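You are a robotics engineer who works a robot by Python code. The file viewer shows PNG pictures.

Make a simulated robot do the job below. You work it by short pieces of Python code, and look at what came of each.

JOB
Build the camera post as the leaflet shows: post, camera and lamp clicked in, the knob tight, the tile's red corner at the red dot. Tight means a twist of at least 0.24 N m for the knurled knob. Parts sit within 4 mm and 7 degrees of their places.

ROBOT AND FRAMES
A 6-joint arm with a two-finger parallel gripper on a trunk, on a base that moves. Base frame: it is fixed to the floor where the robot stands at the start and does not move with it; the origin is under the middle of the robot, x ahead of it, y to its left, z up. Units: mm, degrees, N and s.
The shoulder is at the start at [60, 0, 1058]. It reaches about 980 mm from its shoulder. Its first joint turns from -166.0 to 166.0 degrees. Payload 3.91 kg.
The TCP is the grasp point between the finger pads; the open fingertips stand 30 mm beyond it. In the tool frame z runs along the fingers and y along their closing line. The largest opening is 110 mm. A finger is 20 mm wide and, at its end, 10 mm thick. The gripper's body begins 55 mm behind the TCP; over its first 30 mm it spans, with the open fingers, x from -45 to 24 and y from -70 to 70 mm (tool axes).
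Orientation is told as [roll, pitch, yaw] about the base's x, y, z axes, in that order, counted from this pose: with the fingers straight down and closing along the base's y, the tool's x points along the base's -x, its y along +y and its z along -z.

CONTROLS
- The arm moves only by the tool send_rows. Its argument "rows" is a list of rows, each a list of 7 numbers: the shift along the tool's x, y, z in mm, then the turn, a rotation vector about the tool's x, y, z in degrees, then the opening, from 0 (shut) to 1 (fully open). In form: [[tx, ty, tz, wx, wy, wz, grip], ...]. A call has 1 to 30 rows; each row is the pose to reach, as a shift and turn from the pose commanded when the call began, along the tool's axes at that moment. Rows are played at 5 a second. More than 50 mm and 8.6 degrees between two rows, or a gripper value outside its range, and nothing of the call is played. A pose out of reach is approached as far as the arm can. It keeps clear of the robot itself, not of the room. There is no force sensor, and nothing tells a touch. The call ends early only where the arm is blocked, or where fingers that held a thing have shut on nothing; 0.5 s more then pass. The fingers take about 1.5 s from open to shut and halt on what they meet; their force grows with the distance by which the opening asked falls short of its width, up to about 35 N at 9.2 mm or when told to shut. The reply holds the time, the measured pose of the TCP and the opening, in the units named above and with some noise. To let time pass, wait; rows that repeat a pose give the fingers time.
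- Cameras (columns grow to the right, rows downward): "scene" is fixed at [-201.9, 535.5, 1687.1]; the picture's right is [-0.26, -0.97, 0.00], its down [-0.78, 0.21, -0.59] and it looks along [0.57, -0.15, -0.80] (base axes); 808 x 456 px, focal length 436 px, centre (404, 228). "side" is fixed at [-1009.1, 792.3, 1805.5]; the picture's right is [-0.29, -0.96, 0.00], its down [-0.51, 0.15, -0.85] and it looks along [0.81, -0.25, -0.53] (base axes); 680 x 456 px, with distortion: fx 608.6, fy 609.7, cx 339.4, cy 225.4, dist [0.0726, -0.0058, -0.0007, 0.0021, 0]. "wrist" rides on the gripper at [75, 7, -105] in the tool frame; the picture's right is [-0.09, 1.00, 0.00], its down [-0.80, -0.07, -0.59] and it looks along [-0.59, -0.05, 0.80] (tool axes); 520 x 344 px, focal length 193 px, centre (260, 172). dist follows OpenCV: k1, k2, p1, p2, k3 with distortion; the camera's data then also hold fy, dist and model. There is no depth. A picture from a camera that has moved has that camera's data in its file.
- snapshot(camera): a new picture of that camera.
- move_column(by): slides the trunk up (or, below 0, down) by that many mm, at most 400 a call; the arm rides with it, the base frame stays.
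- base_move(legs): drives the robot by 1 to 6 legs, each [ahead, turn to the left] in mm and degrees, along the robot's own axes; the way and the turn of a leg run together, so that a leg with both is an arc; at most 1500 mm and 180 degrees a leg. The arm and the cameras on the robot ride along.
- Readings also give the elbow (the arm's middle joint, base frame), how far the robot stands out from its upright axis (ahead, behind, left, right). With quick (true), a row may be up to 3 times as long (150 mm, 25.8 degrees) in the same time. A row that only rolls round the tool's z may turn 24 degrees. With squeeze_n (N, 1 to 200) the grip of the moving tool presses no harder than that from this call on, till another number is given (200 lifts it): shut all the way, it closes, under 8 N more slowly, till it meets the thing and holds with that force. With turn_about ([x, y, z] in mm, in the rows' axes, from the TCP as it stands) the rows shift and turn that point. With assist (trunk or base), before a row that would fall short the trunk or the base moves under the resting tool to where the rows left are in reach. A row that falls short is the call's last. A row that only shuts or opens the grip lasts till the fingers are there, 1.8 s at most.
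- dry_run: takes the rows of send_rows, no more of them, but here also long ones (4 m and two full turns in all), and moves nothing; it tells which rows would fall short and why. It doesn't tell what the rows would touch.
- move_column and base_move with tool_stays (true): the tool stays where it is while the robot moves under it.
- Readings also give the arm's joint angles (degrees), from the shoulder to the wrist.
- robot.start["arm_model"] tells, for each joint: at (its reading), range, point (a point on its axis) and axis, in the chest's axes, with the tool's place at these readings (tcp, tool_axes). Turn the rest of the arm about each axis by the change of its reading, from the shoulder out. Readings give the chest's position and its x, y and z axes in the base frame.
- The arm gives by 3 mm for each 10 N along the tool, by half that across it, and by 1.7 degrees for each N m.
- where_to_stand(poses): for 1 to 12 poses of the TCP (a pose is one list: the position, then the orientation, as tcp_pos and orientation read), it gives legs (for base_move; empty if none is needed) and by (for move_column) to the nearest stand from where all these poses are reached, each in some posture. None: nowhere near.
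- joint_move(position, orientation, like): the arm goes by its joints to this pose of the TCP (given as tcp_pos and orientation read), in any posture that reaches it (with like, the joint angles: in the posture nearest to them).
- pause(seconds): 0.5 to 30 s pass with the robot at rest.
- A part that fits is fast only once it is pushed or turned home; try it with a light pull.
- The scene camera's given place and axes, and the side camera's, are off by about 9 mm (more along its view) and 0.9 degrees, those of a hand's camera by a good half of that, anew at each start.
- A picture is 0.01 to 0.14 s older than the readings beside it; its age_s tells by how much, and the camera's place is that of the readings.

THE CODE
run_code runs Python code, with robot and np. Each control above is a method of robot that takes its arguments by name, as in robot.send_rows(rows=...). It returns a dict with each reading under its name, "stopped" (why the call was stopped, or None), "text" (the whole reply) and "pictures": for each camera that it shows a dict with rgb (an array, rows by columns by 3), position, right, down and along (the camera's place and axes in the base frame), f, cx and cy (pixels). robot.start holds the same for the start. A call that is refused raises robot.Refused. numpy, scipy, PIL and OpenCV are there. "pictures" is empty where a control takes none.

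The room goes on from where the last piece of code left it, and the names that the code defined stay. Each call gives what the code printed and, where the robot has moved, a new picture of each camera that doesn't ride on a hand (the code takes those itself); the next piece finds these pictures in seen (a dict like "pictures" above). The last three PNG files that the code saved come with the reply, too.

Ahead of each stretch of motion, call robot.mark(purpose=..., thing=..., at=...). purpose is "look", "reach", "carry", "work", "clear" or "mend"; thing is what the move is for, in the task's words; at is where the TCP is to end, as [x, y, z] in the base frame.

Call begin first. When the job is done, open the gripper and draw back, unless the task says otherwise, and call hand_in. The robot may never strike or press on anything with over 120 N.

Request:
begin()

```text
The code runs in /workdir/runs/start0.
clock: 0.0
tcp_pos: [473.1, -1.5, 1073.4]
orientation: [-0.1, 0.0, 0.0]
opening: 109.7
joint angles: [0.3, 6.7, 0.0, 116.8, 0.0, 56.5, -0.3]
elbow: [146.0, 1.3, 1449.0]
trunk travel left (down, up): [-483.0, 127.0]
robot x, y, heading: [2.9, -2.5, -0.0]
stands out: [519.0, 260.0, 280.0, 263.0]
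chest position: [-0.6, 0.9, 1058.4]
chest axes: [[1.0, 0.0, -0.0001], [0.0, 1.0, 0.0], [0.0001, 0.0, 1.0]]
at 0 s; pictures: scene, side
```

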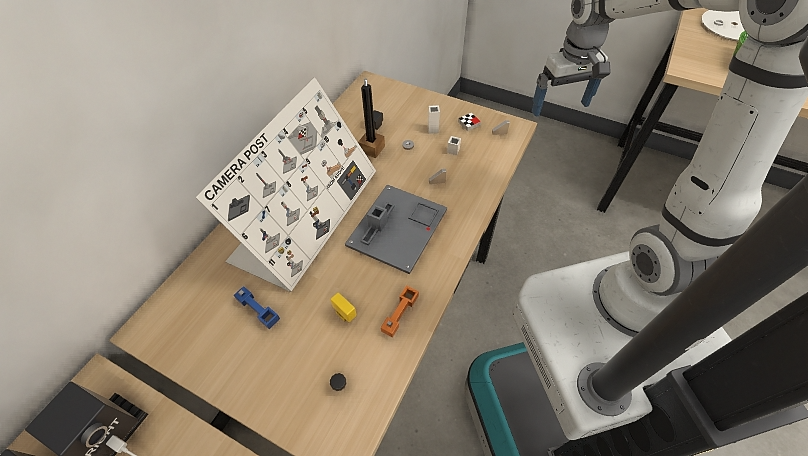

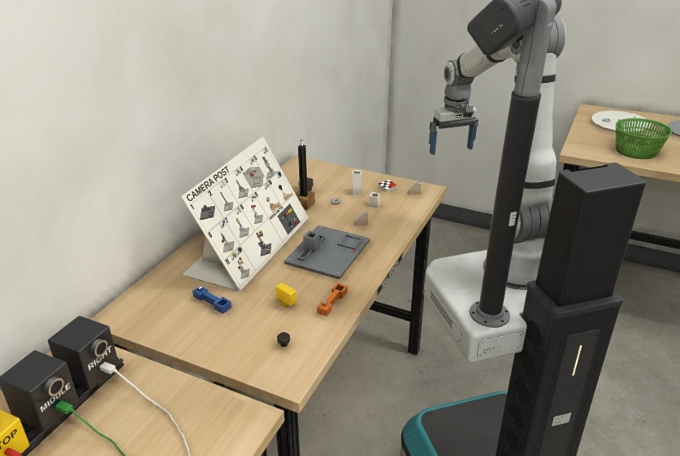

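```python
from PIL import Image
import cv2, json
s=robot.start
print({k:v for k,v in s.items() if k not in('pictures',)})
for k,p in s['pictures'].items():
    print(k,{a:b for a,b in p.items() if a!='rgb'})
def save(rgb,name,box=None,scale=1):
    im=Image.fromarray(np.asarray(rgb).astype(np.uint8))
    if box: im=im.crop(box)
    if scale!=1: im=im.resize((int(im.width*scale),int(im.height*scale)),Image.LANCZOS)
    im.save(name)
sc=s['pictures']['scene']['rgb']
save(sc,'a.png',(190,70,390,300),5)
w=robot.snapshot(camera='wrist')
print(w['text'])
save(w['pictures']['wrist']['rgb'],'w.png',None,2)
save(sc,'b.png',(330,70,540,290),5)
```

```text
{'stopped': None, 'text': 'clock: 0.0\ntcp_pos: [473.1, -1.5, 1073.4]\norientation: [-0.1, 0.0, 0.0]\nopening: 109.7\njoint angles: [0.3, 6.7, 0.0, 116.8, 0.0, 56.5, -0.3]\nelbow: [146.0, 1.3, 1449.0]\ntrunk travel left (down, up): [-483.0, 127.0]\nrobot x, y, heading: [2.9, -2.5, -0.0]\nstands out: [519.0, 260.0, 280.0, 263.0]\nchest position: [-0.6, 0.9, 1058.4]\nchest axes: [[1.0, 0.0, -0.0001], [0.0, 1.0, 0.0], [0.0001, 0.0, 1.0]]', 'clock': 0.0, 'tcp_pos': [473.1, -1.5, 1073.4], 'orientation': [-0.1, 0.0, 0.0], 'opening': 109.7, 'joint angles': [0.3, 6.7, 0.0, 116.8, 0.0, 56.5, -0.3], 'elbow': [146.0, 1.3, 1449.0], 'trunk travel left (down, up)': [-483.0, 127.0], 'robot x, y, heading': [2.9, -2.5, -0.0], 'stands out': [519.0, 260.0, 280.0, 263.0], 'chest position': [-0.6, 0.9, 1058.4], 'chest axes': [[1.0, 0.0, -0.0001], [0.0, 1.0, 0.0], [0.0001, 0.0, 1.0]], 'arm_model': {'at': [0.28, 6.69, 0.0, 116.81, -0.01, 56.5, -0.28], 'range': [[-164.0, 164.0], [-84.0, 118.0], [0.0, 0.0], [2.0, 147.0], [-164.0, 164.0], [-115.0, 115.0], [-172.0, 172.0]], 'point': [[59.9, 0.0, -159.8], [59.9, 0.0, 0.2], [73.9, -0.1, 119.3], [144.0, -0.4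, 393.0], [263.6, -1.0, 359.2], [473.4, -2.1, 220.3], [473.4, -2.1, 150.3]], 'axis': [[0.0001, 0.0, -1.0], [0.0049, 1.0, 0.0], [0.0, 0.0, 0.0], [0.0049, 1.0, 0.0], [0.8339, -0.0041, -0.5519], [0.0049, 1.0, 0.0], [0.0, 0.0, -1.0]], 'slides': [False, False, False, False, False, False, False], 'tcp': [473.4, -2.1, 15.3], 'tool_axes': [[-1.0, 0.0, 0.0], [0.0, 1.0, 0.0], [0.0, 0.0, -1.0]]}}
scene {'position': array([-201.9,  535.5, 1687.1]), 'right': array([-0.2559, -0.9667,  0.    ]), 'down': array([-0.7777,  0.2059, -0.594 ]), 'along': array([ 0.5743, -0.152 , -0.8044]), 'f': 435.9, 'cx': 404.0, 'cy': 228.0, 'age_s': 0.051}
wrist {'position': array([ 397.6,    3.9, 1179.1]), 'right': array([ 8.86e-02,  9.96e-01, -1.00e-04]), 'down': array([ 0.8006, -0.0712,  0.5951]), 'along': array([ 0.5927, -0.0528, -0.8037]), 'f': 193.0, 'cx': 260.0, 'cy': 172.0, 'age_s': 0.016}
side {'position': array([-1009.1,   792.3,  1805.5]), 'right': array([-0.292 , -0.9564,  0.    ]), 'down': array([-0.5068,  0.1547, -0.8481]), 'along': array([ 0.8111, -0.2477, -0.5299]), 'f': 608.6, 'cx': 339.4, 'cy': 225.4, 'fy': 609.7, 'dist': array([ 0.0726, -0.0058, -0.0007,  0.0021,  0.    ]), 'model': 'radial', 'age_s': 0.055}
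taken
at 0 s; pictures: a.png, w.png, b.png
```

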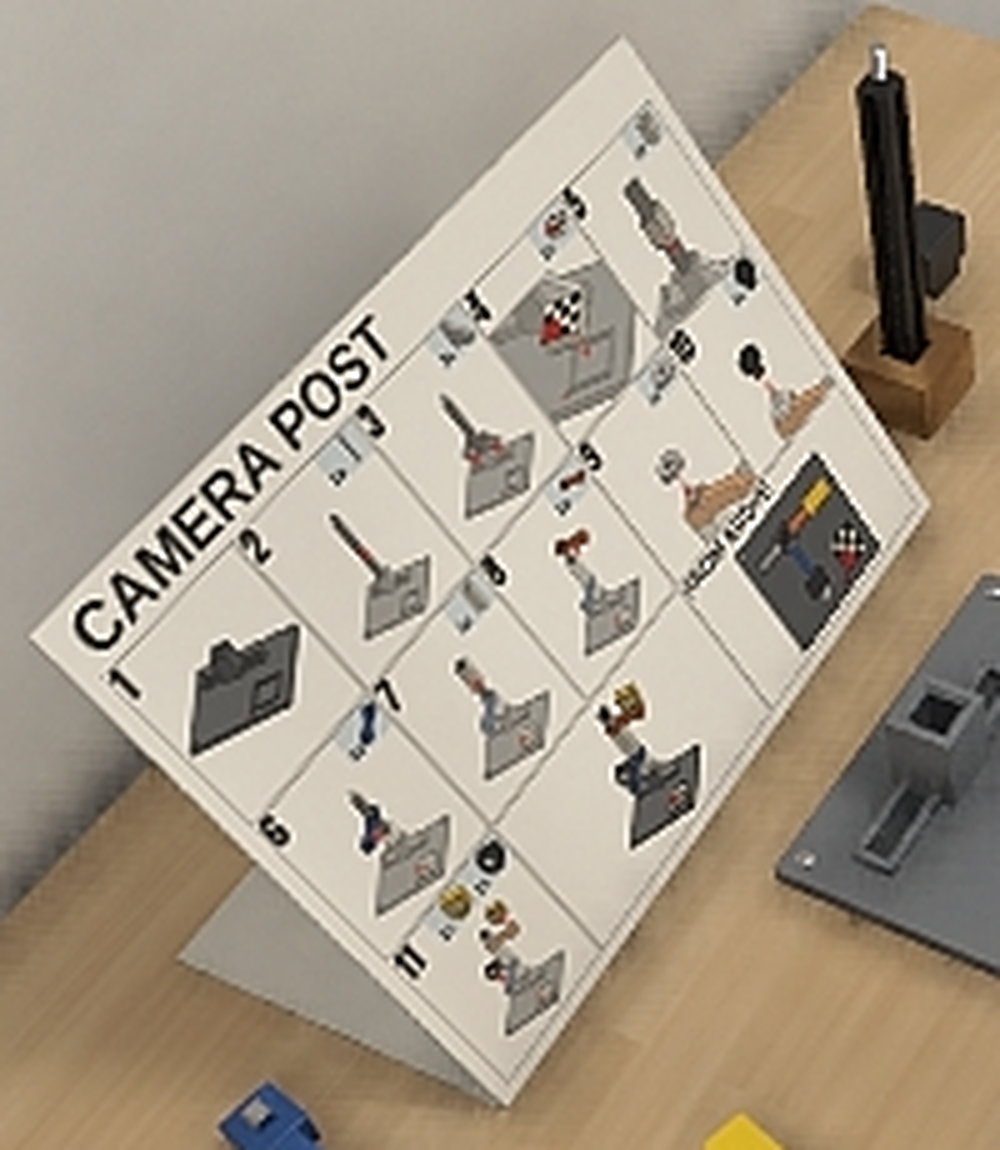

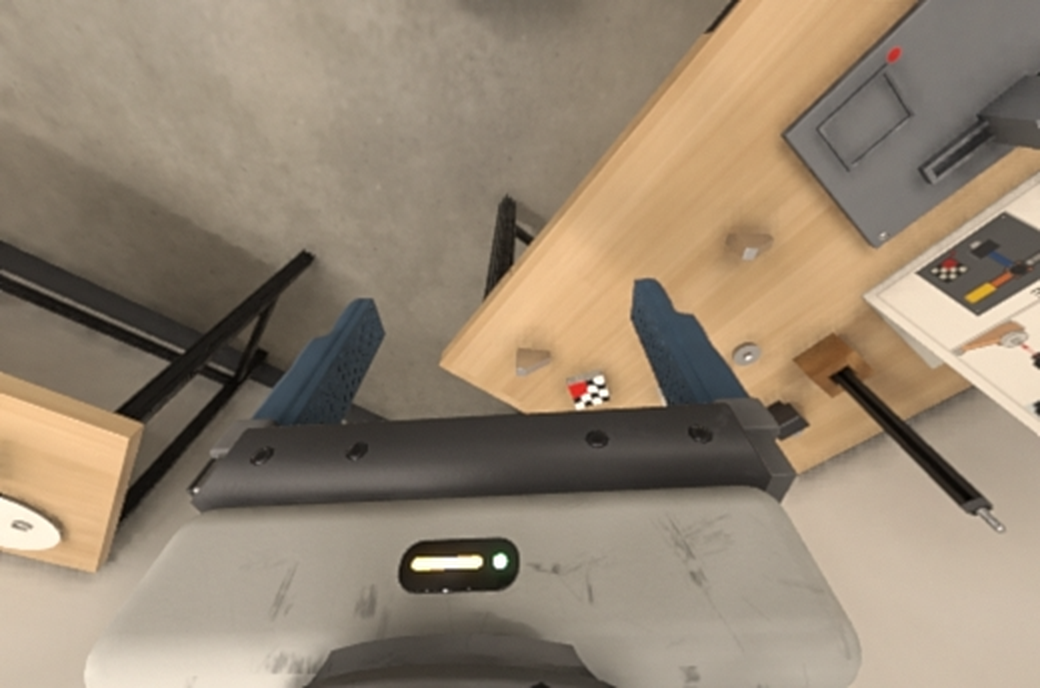

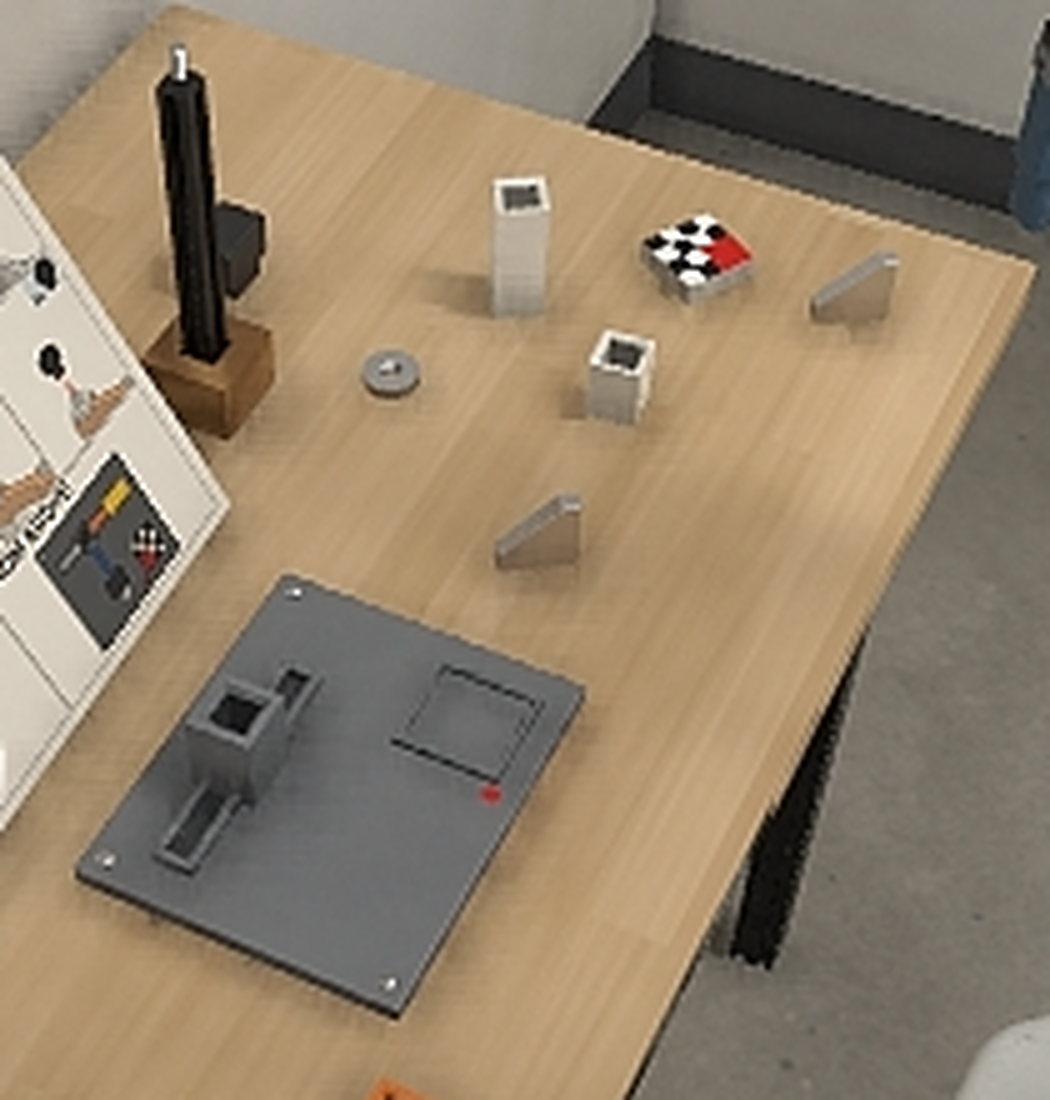

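```python
from scipy.spatial.transform import Rotation as Rot
def snap(cam,n=1):
    acc=None
    for i in range(n):
        p=robot.snapshot(camera=cam)['pictures'][cam]
        a=p['rgb'].astype(float)
        acc=a if acc is None else acc+a
    p=dict(p); p['rgb']=np.clip(acc/n,0,255)
    return p
def ray(p,u,v):
    if 'dist' in p:
        K=np.array([[p['f'],0,p['cx']],[0,p.get('fy',p['f']),p['cy']],[0,0,1.]])
        x,y=cv2.undistortPoints(np.array([[[u,v]]],float),K,np.array(p['dist']))[0,0]
    else:
        x,y=(u-p['cx'])/p['f'],(v-p['cy'])/p['f']
    d=np.array(p['right'])*x+np.array(p['down'])*y+np.array(p['along'])
    return np.array(p['position'],float),d/np.linalg.norm(d)
def onz(p,u,v,z):
    o,d=ray(p,u,v); return o+d*(z-o[2])/d[2]
def proj(p,X):
    X=np.atleast_2d(np.array(X,float))-p['position']
    z=X@p['along']; x=X@p['right']/z; y=X@p['down']/z
    if 'dist' in p:
        k1,k2,p1,p2,k3=p['dist']; r2=x*x+y*y; k=1+k1*r2+k2*r2**2+k3*r2**3
        x,y=x*k+2*p1*x*y+p2*(r2+2*x*x), y*k+p1*(r2+2*y*y)+2*p2*x*y
    return np.stack([p['cx']+p['f']*x,p['cy']+p.get('fy',p['f'])*y],1)
def tri(obs):
    A=np.zeros((3,3));b=np.zeros(3);R=[]
    for p,u,v in obs:
        o,d=ray(p,u,v);M=np.eye(3)-np.outer(d,d);A+=M;b+=M@o;R.append((o,M))
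    X=np.linalg.solve(A,b)
    return X.round(1),[round(float(np.linalg.norm(M@(X-o))),1) for o,M in R]
import time
t=time.time()
S0=snap('scene',8);D0=snap('side',8);W0=snap('wrist',8)
print(time.time()-t)
from PIL import ImageDraw
def zoom(p,name,box,scale,grid=10,marks=None,lines=None,gain=None):
    rgb=np.asarray(p['rgb'] if isinstance(p,dict) else p,float)
    if gain: rgb=255*np.clip(rgb/255,0,1)**gain
    im=Image.fromarray(rgb.astype(np.uint8)).crop(box)
    im=im.resize((int(im.width*scale),int(im.height*scale)),Image.BICUBIC)
    d=ImageDraw.Draw(im)
    if grid:
        for u in range(int(np.ceil(box[0]/grid)*grid),box[2],grid):
            x=(u-box[0])*scale; d.line([(x,0),(x,8)],fill=(0,255,255)); d.text((x+2,8),str(u),fill=(0,255,255))
            for v in range(int(np.ceil(box[1]/grid)*grid),box[3],grid):
                y=(v-box[1])*scale; d.rectangle([x-1,y-1,x,y],fill=(0,255,255))
        for v in range(int(np.ceil(box[1]/grid)*grid),box[3],grid):
            y=(v-box[1])*scale; d.line([(0,y),(8,y)],fill=(0,255,255)); d.text((10,y-5),str(v),fill=(0,255,255))
    if marks is not None:
        for u,v in marks:
            x=(u-box[0])*scale;y=(v-box[1])*scale
            d.line([(x-5,y),(x+5,y)],fill=(255,0,255));d.line([(x,y-5),(x,y+5)],fill=(255,0,255))
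    if lines is not None:
        for L in lines:
            d.line([((u-box[0])*scale,(v-box[1])*scale) for u,v in L],fill=(0,255,0))
    im.save(name)
zoom(S0,'a.png',(330,70,550,290),5)
zoom(D0,'b.png',(270,120,460,290),6)
zoom(S0,'c.png',(220,260,440,410),5)
```

```text
11.664664030075073
at 0 s; pictures: a.png, b.png, c.png
```

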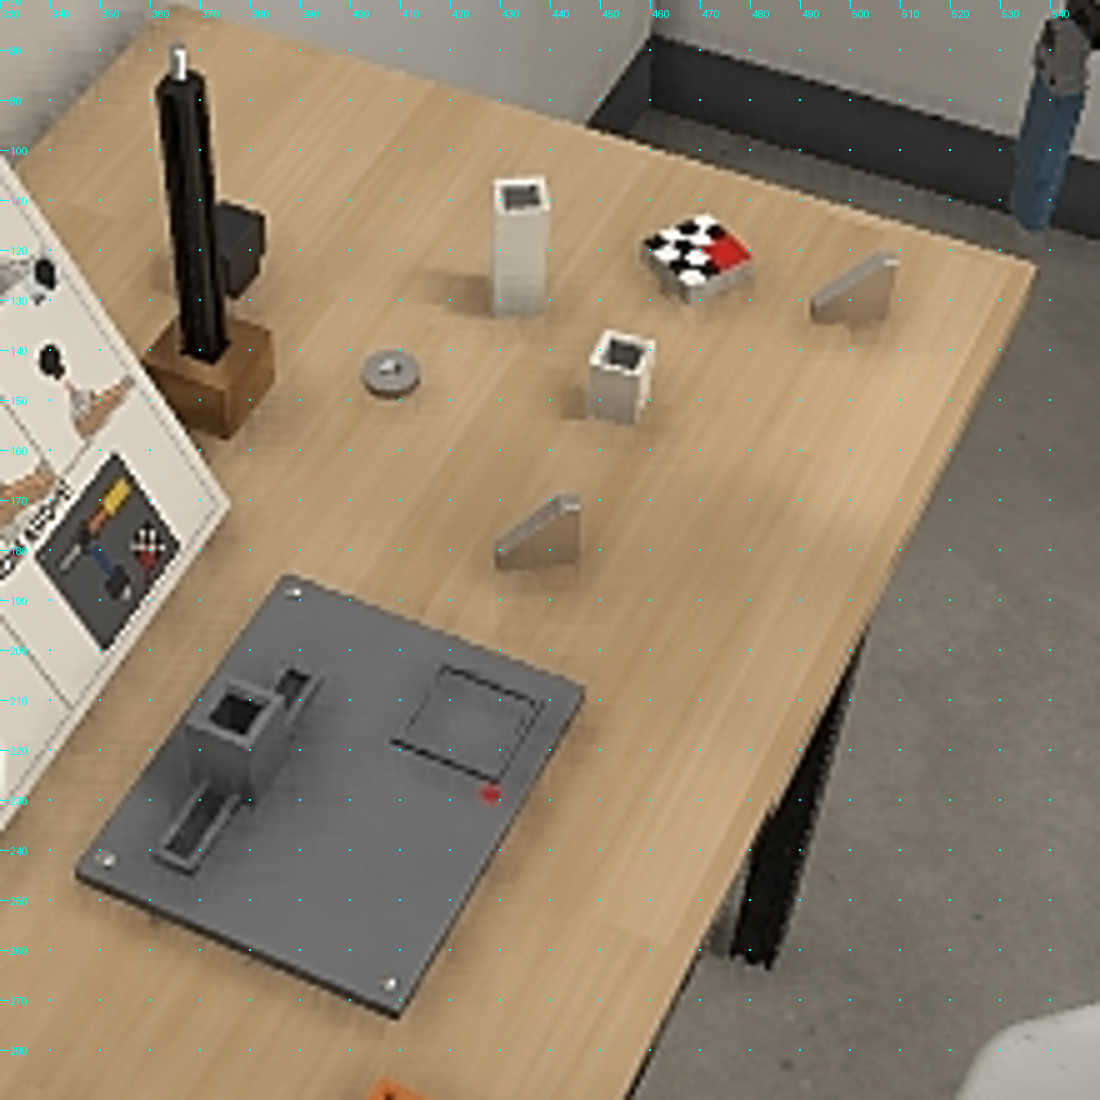

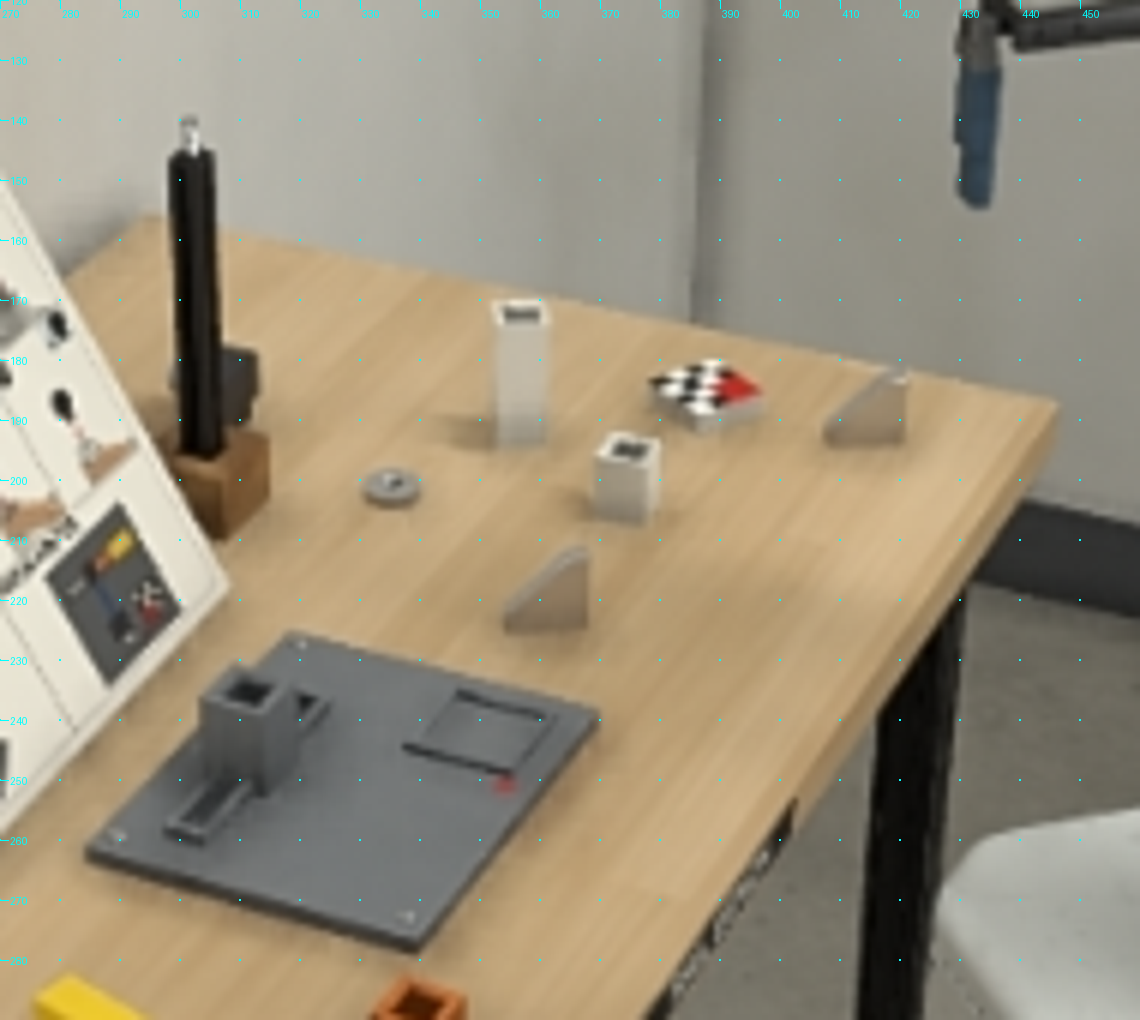

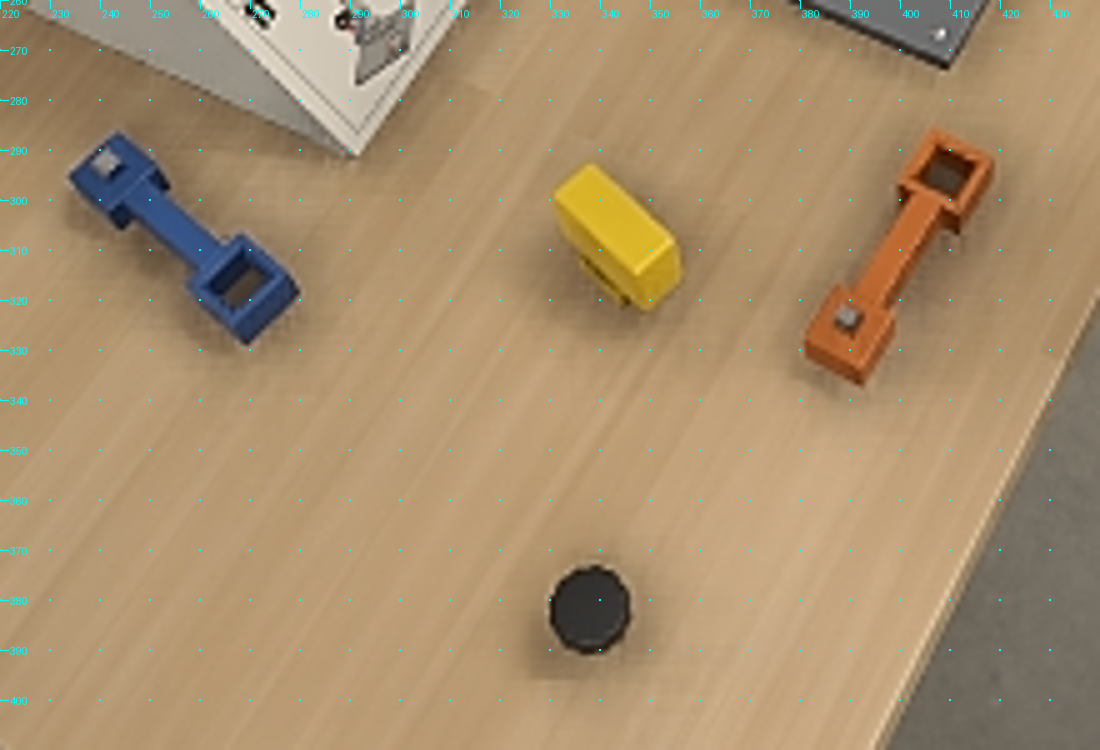

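```python
zoom(W0,'a.png',(340,0,520,180),6)
zoom(W0,'b.png',(200,130,520,290),4)
zoom(D0,'c.png',(170,125,370,360),5)
pts={
'reddot':[(S0,428.2,228.8),(D0,354.2,250.7),(W0,447.3,27.5)],
'tabcorner':[(S0,537.2,123),(D0,446.3,187.2),(W0,220.5,182.5)],
'washer':[(S0,408.2,144),(D0,335.3,200.5),(W0,373.7,177)],
'posttip':[(S0,365.7,79.5),(D0,301.5,140),(W0,501,264.5)],
'screwFR':[(S0,388.5,188.5),(D0,320,227.5),(W0,441.5,118)],
'plateR':[(S0,447,207.3),(D0,370,238.3),(W0,392,67)],
'leafBR':[(S0,376,170.7),(D0,308.3,217),(W0,432,147.5)],
}
for k,o in pts.items(): print(k,tri(o),tri(o[:2]),tri([o[0],o[2]]))
```

```text
reddot (array([422.4, 308.7, 779.8]), [5.6, 6.1, 3.4]) (array([443.9, 299.8, 756.6]), [1.5, 1.5]) (array([422.1, 306.5, 787.9]), [0.3, 0.3])
tabcorner (array([ 733.5, -142.1,  765.5]), [14.0, 8.7, 6.4]) (array([ 794.3, -182. ,  721.3]), [6.9, 6.9]) (array([ 689.5, -116.4,  820.1]), [3.7, 3.7])
washer (array([739.8, 274. , 775.4]), [8.6, 7.6, 2.7]) (array([794.7, 257.3, 734.1]), [0.6, 0.6]) (array([736.2, 272.8, 784.6]), [4.2, 4.2])
posttip (array([ 755.8,  382.7, 1008.1]), [8.2, 8.3, 1.8]) (array([820.5, 369.3, 971. ]), [3.6, 3.6]) (array([ 756.8,  383.1, 1012.3]), [4.2, 4.2])
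screwFR (array([583. , 372.8, 778. ]), [5.6, 7.4, 3.4]) (array([614.7, 363.9, 749.1]), [1.4, 1.4]) (array([582.2, 371.6, 785.4]), [1.1, 1.1])
plateR (array([476.4, 239.1, 777.6]), [7.5, 6.6, 2.5]) (array([507.5, 226. , 747.9]), [1.6, 1.6]) (array([474.9, 236.9, 787.7]), [2.0, 2.0])
leafBR (array([660.9, 390.5, 773.8]), [6.3, 6.2, 2.1]) (array([695.9, 382.5, 745.3]), [1.5, 1.5]) (array([659.5, 389.2, 780.1]), [2.9, 2.9])
at 0 s; pictures: a.png, b.png, c.png
```

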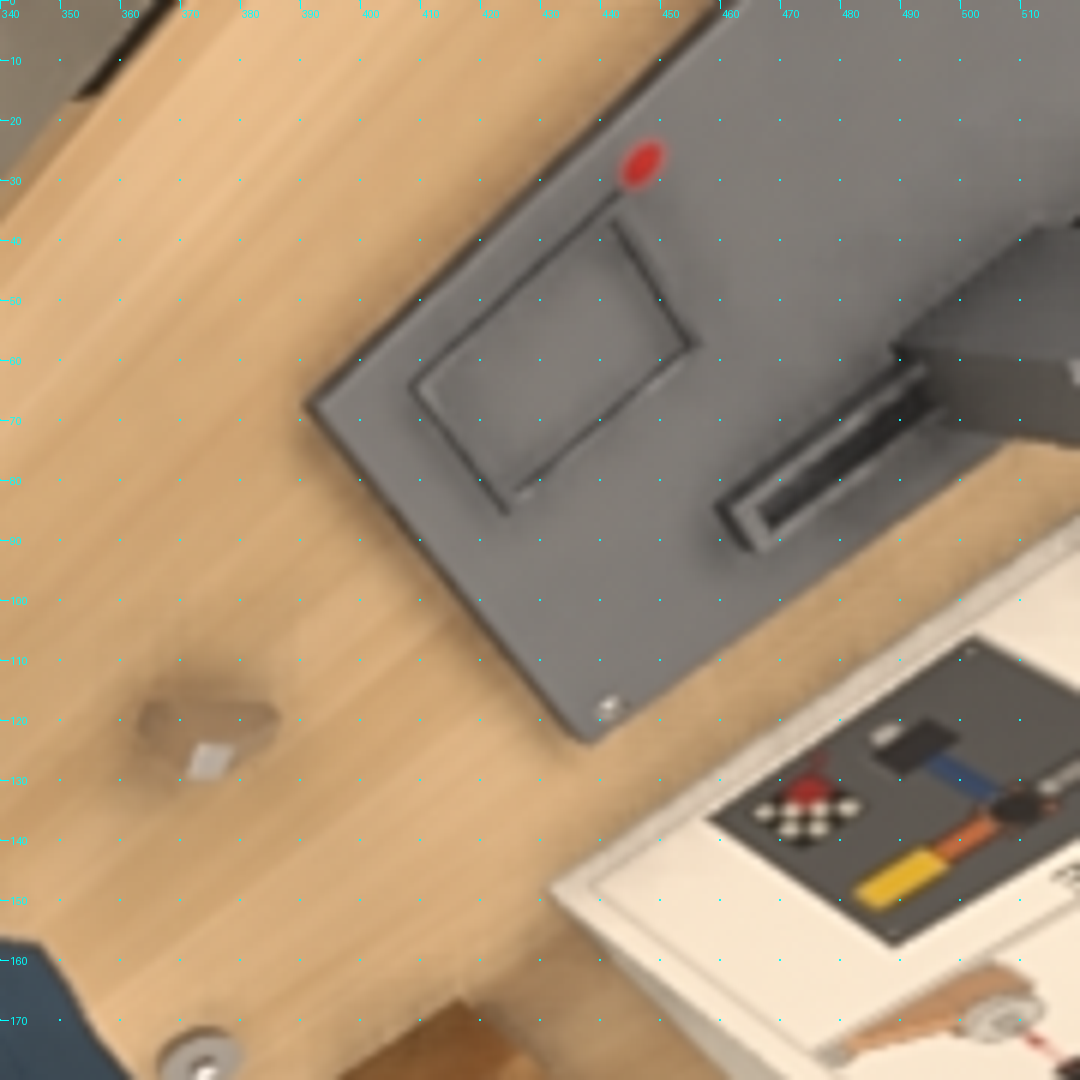

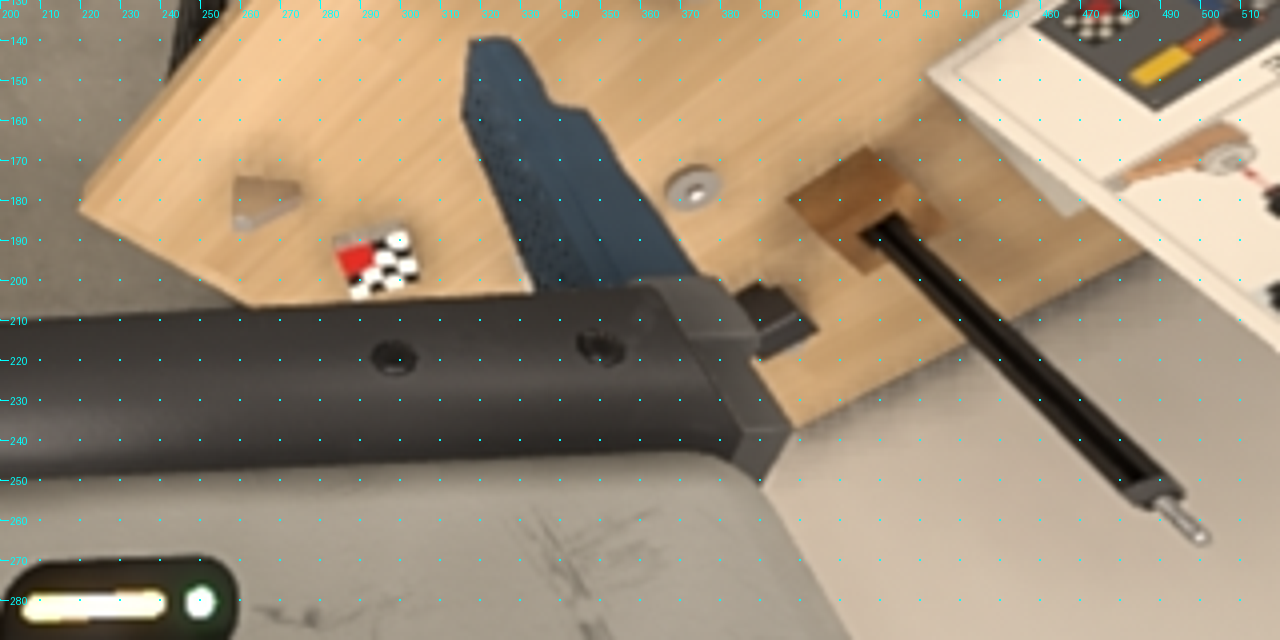

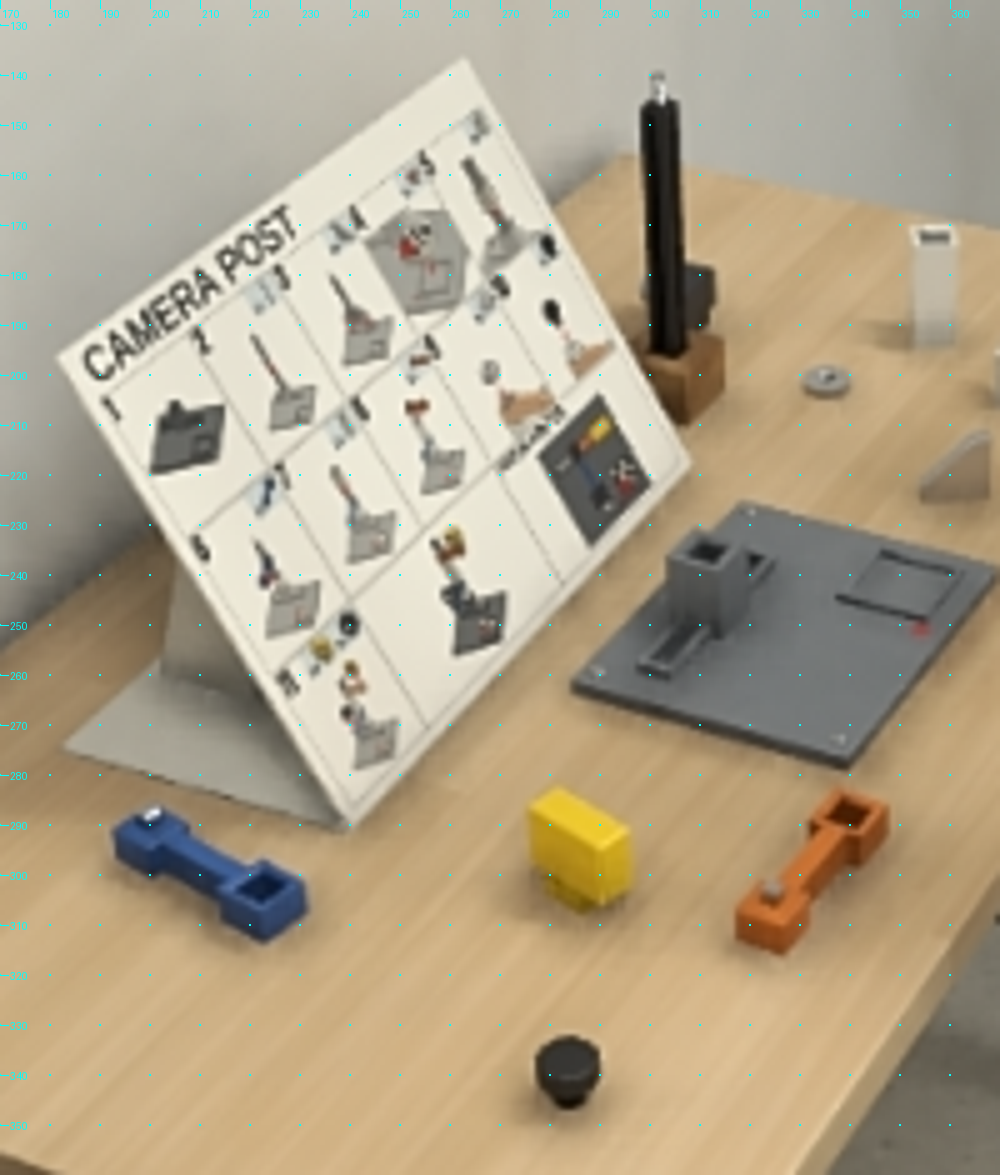

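```python
ZT=775
for k,(u,v) in dict(edge1=(537.2,123),edge2=(395,408),back=(365,71),gus1=(438,183),gus2=(500,134),tile=(469,124),short=(454,152),long=(434,131),washer=(408,145),postblk=(372,148),camera=(376,126),blue=(256,311),lamp=(343,316),orange=(399,315),knob=(338,388),
   pl1=(345.5,246),pl2=(409.5,274),pl3=(447,209),pl4=(387.5,186),leafBL=(291.5,291),leafBR=(376,171)).items():
    print(k,onz(S0,u,v,ZT).round(0))
print(tri([(S0,314.5,77.3),(D0,262.7,136.5)]),tri([(S0,195.7,197),(D0,181.3,196.3)]),tri([(S0,291.5,291),(D0,239,291.5)]))
def ortho(p,name,c,ang,half,z,res=1.0,grid=50,gain=None):
    a=np.radians(ang);ex=np.array([np.cos(a),np.sin(a),0]);ey=np.array([-np.sin(a),np.cos(a),0])
    us=np.arange(-half[0],half[0],res);vs=np.arange(half[1],-half[1],-res)
    U,V=np.meshgrid(us,vs)
    X=np.array([c[0],c[1],z])+U[...,None]*ex+V[...,None]*ey
    q=(proj(p,X.reshape(-1,3))-0.5).reshape(U.shape+(2,)).astype(np.float32)
    im=cv2.remap(np.asarray(p['rgb'],np.float32),q[...,0],q[...,1],cv2.INTER_CUBIC)
    im=np.clip(im,0,255)
    if gain: im=255*(im/255)**gain
    if name is None: return im
    I=Image.fromarray(im.astype(np.uint8));d=ImageDraw.Draw(I)
    if grid:
        for u in np.arange(-int(half[0]/grid)*grid,half[0],grid):
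            d.text(((u+half[0])/res+2,0),'%g'%u,fill=(0,255,255))
            for v in np.arange(-int(half[1]/grid)*grid,half[1],grid):
                x,y=(u+half[0])/res,(half[1]-v)/res; d.rectangle([x-1,y-1,x+1,y+1] if u==0 and v==0 else [x,y,x+1,y+1],fill=(0,255,255))
        for v in np.arange(-int(half[1]/grid)*grid,half[1],grid): d.text((0,(half[1]-v)/res-5),'%g'%v,fill=(0,255,255))
    I.save(name); return im
ortho(S0,'a.png',(450,450),-45,(650,400),ZT,1.0,100)
```

```text
edge1 [ 741. -150.  775.]
edge2 [ 23. 495. 775.]
back [1153.  320.  775.]
gus1 [577. 230. 775.]
gus2 [723. -17. 775.]
tile [791.  60. 775.]
short [684. 147. 775.]
long [788. 177. 775.]
washer [748. 272. 775.]
postblk [763. 380. 775.]
camera [857. 346. 775.]
blue [308. 750. 775.]
lamp [245. 560. 775.]
orange [215. 437. 775.]
knob [ 90. 598. 775.]
pl1 [432. 520. 775.]
pl2 [312. 386. 775.]
pl3 [481. 235. 775.]
pl4 [602. 370. 775.]
leafBL [339. 666. 775.]
leafBR [667. 389. 775.]
(array([ 805.5,  502.6, 1008.9]), [6.3, 6.3]) (array([ 440.6,  784.5, 1030.6]), [5.6, 5.6]) (array([351. , 668.5, 754.5]), [0.3, 0.3])
at 0 s; pictures: a.png
```

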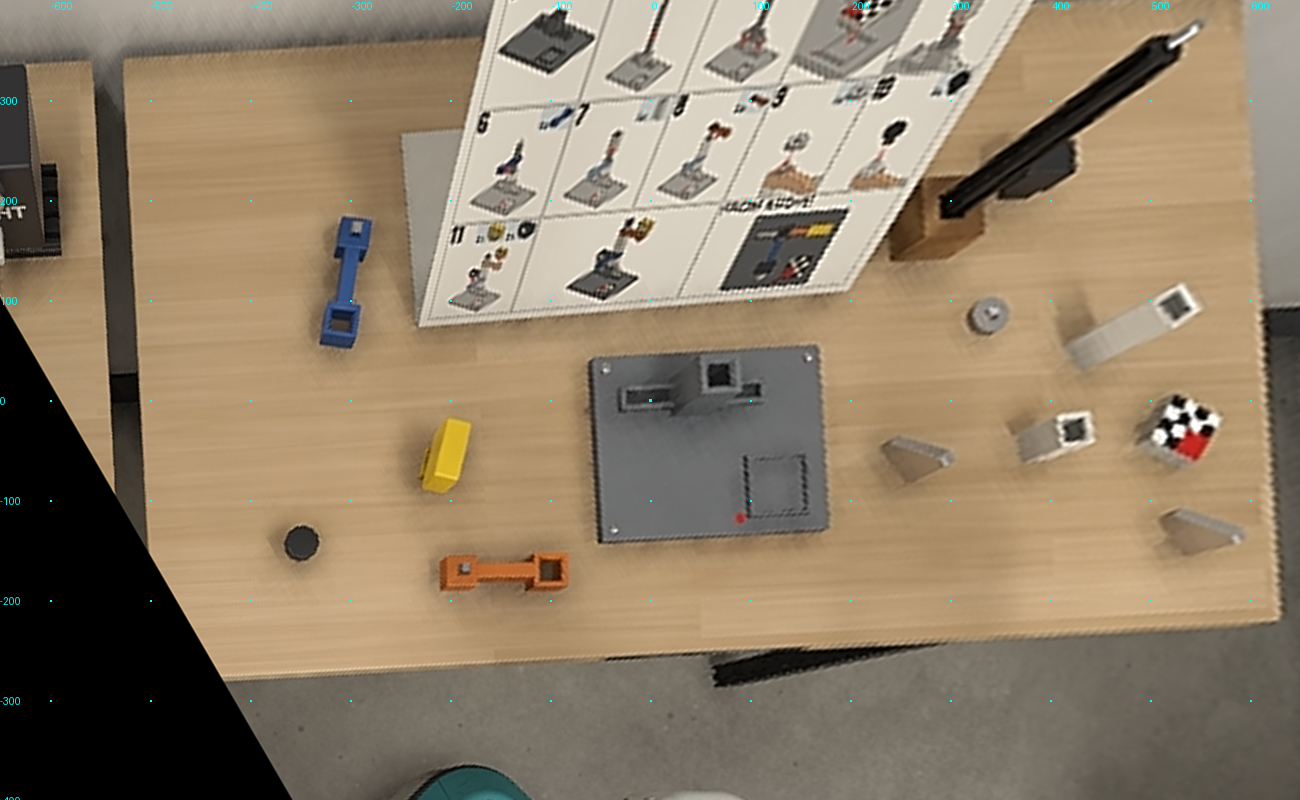

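```python
def rect(p,quad,name,size=(1290,900)):
    H=cv2.getPerspectiveTransform(np.float32([[0,0],[size[0],0],[size[0],size[1]],[0,size[1]]]),np.float32(quad)-0.5)
    im=cv2.warpPerspective(np.asarray(p['rgb'],np.float32),H,size,flags=cv2.INTER_CUBIC|cv2.WARP_INVERSE_MAP)
    save(np.clip(im,0,255),name)
rect(S0,[(195.7,197),(314.5,77.3),(376,170.7),(291.5,291)],'a.png')
zoom(S0,'b.png',(440,200,808,456),3,20)
zoom(D0,'c.png',(380,200,680,456),3,20)
print(tri([(S0,526,278),(D0,432,262)]),tri([(S0,604,388),(D0,490,316)]),tri([(S0,575,435),(D0,474,338)]))
for uv in [(470,365),(480,354),(520,345),(467,400)]: print(onz(S0,*uv,250).round(),onz(S0,*uv,300).round())
print(onz(S0,481,262,0),onz(D0,414,352,0))
```

```text
(array([190.3, 162.6, 860.3]), [4.8, 4.8]) (array([-65. , 131.4, 876.4]), [7.5, 7.5]) (array([-124.1,  212. ,  877.7]), [0.6, 0.6])
[220. 197. 250.] [206. 208. 300.]
[247. 151. 250.] [231. 165. 300.]
[242.   8. 250.] [226.  26. 300.]
[117. 244. 250.] [106. 254. 300.]
[727.0631716  -72.72892787   0.        ] [ 7.07920120e+02 -5.84380326e+01 -2.27373675e-13]
at 0 s; pictures: a.png, b.png, c.png
```

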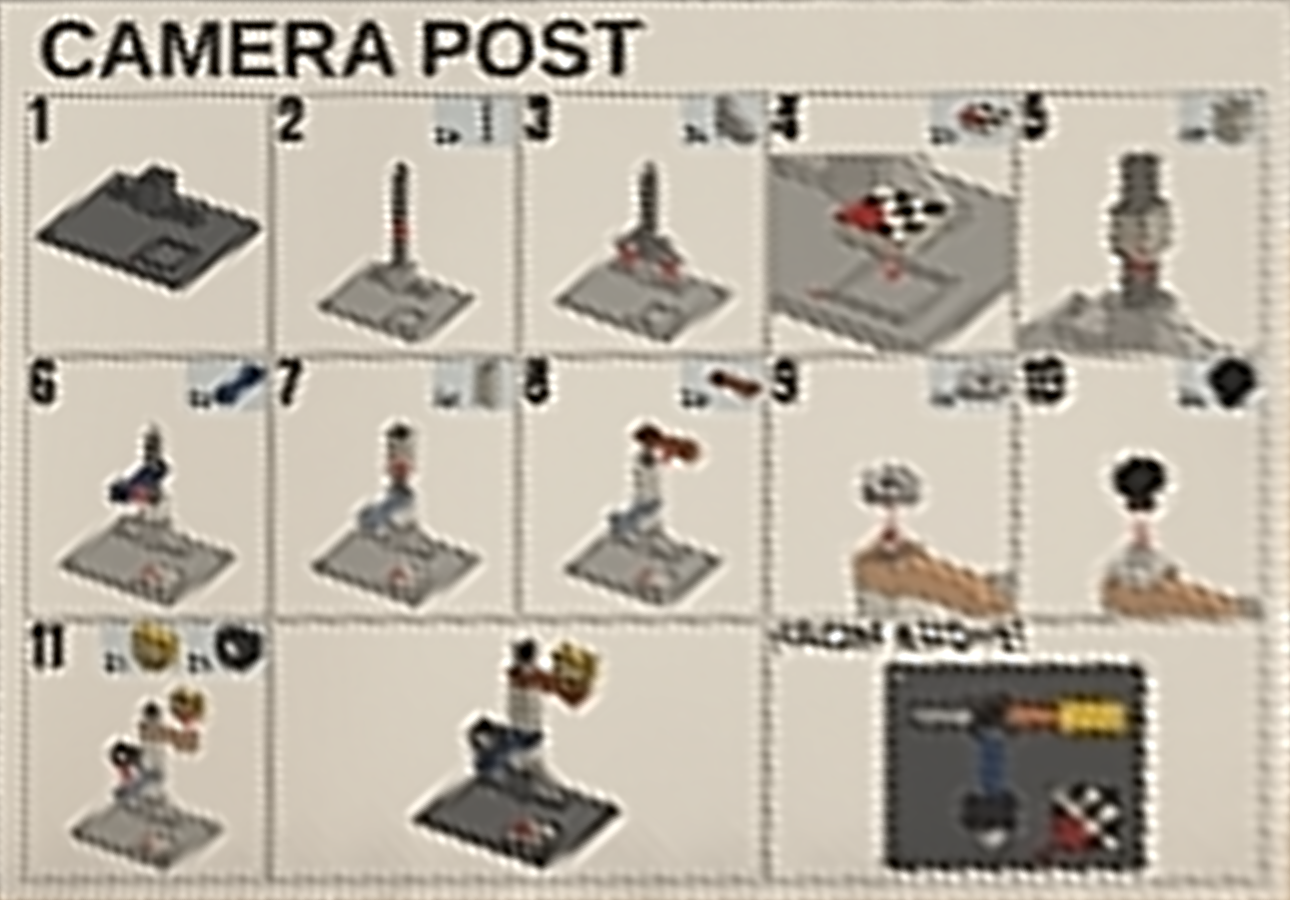

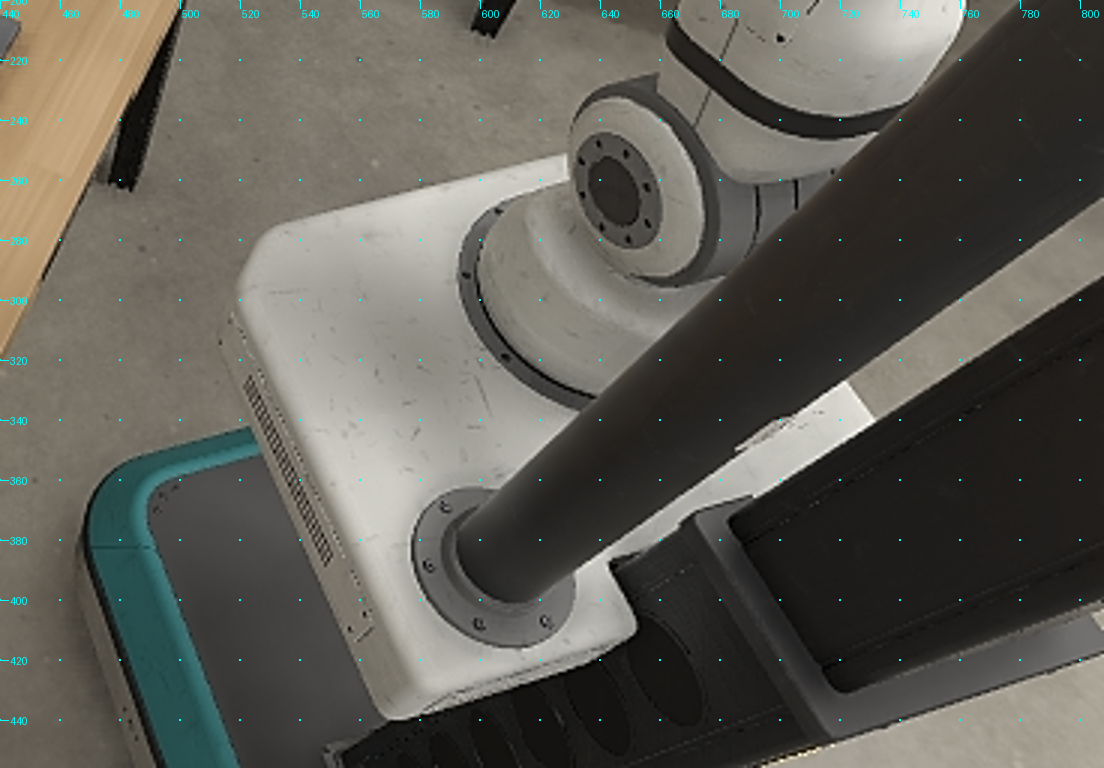

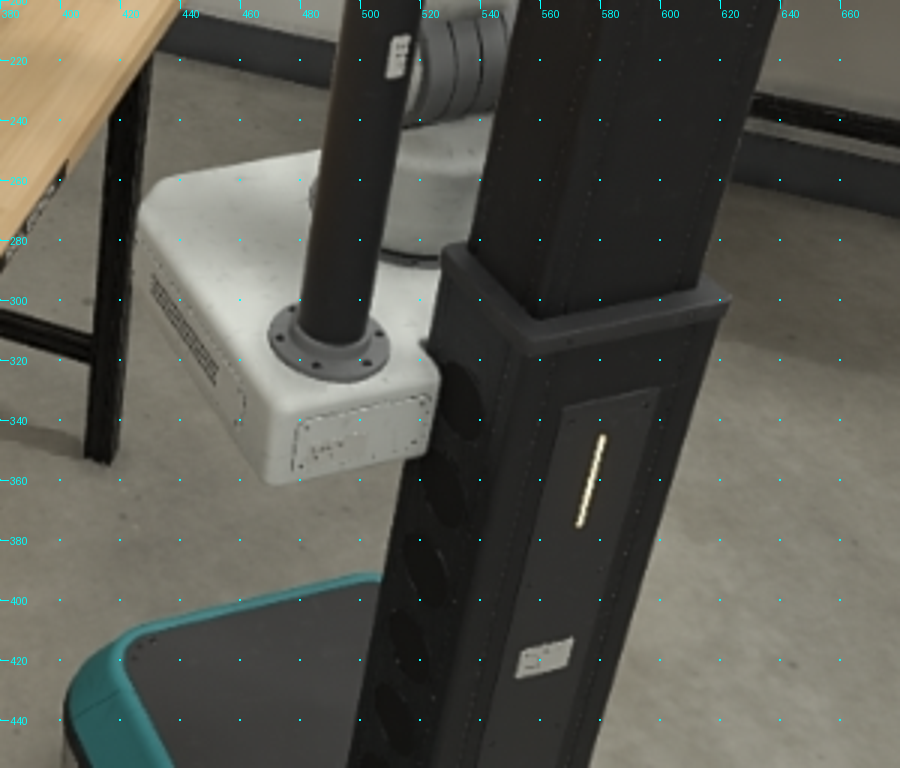

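```python
zoom(S0,'a.png',(520,0,660,130),7)
zoom(D0,'b.png',(410,40,520,165),8)
for i in range(4):
    r=robot.snapshot(camera='wrist'); p=r['pictures']['wrist']; print([k for k in r], p['position'],p['along'],p['right'])
am=s['arm_model']
AX=np.array(am['axis']);PT=np.array(am['point']);Q0=np.array(am['at']);RNG=np.array(am['range'])
def fk(q,all=False):
    R=np.eye(3);t=np.zeros(3);P=[]
    for i in range(7):
        P.append(R@PT[i]+t)
        if i==2: continue
        Ri=Rot.from_rotvec(AX[i]/np.linalg.norm(AX[i])*np.radians(q[i]-Q0[i])).as_matrix()
        t=R@(PT[i]-Ri@PT[i])+t;R=R@Ri
    out=(R@np.array(am['tcp'])+t,R@np.array(am['tool_axes']).T)
    return out+(np.array(P),) if all else out
print(fk(Q0))
print(robot.dry_run(rows=[[0,0,10,0,0,0,1]]))
```

```text
['stopped', 'text', 'taken', 'pictures'] [ 397.6    3.9 1179.1] [ 0.5927 -0.0528 -0.8037] [ 8.86e-02  9.96e-01 -1.00e-04]
['stopped', 'text', 'taken', 'pictures'] [ 397.6    3.9 1179.1] [ 0.5927 -0.0528 -0.8037] [ 8.86e-02  9.96e-01 -1.00e-04]
['stopped', 'text', 'taken', 'pictures'] [ 397.6    3.9 1179.1] [ 0.5927 -0.0528 -0.8037] [ 8.86e-02  9.96e-01 -1.00e-04]
['stopped', 'text', 'taken', 'pictures'] [ 397.6    3.9 1179.1] [ 0.5927 -0.0528 -0.8037] [ 8.86e-02  9.96e-01 -1.00e-04]
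(array([473.4,  -2.1,  15.3]), array([[-1.,  0.,  0.],
       [ 0.,  1.,  0.],
       [ 0.,  0., -1.]]))
{'stopped': None, 'text': 'every row is in reach', 'every row is in reach': '', 'pictures': {}}
at 0 s; pictures: scene, side, a.png, b.png
```

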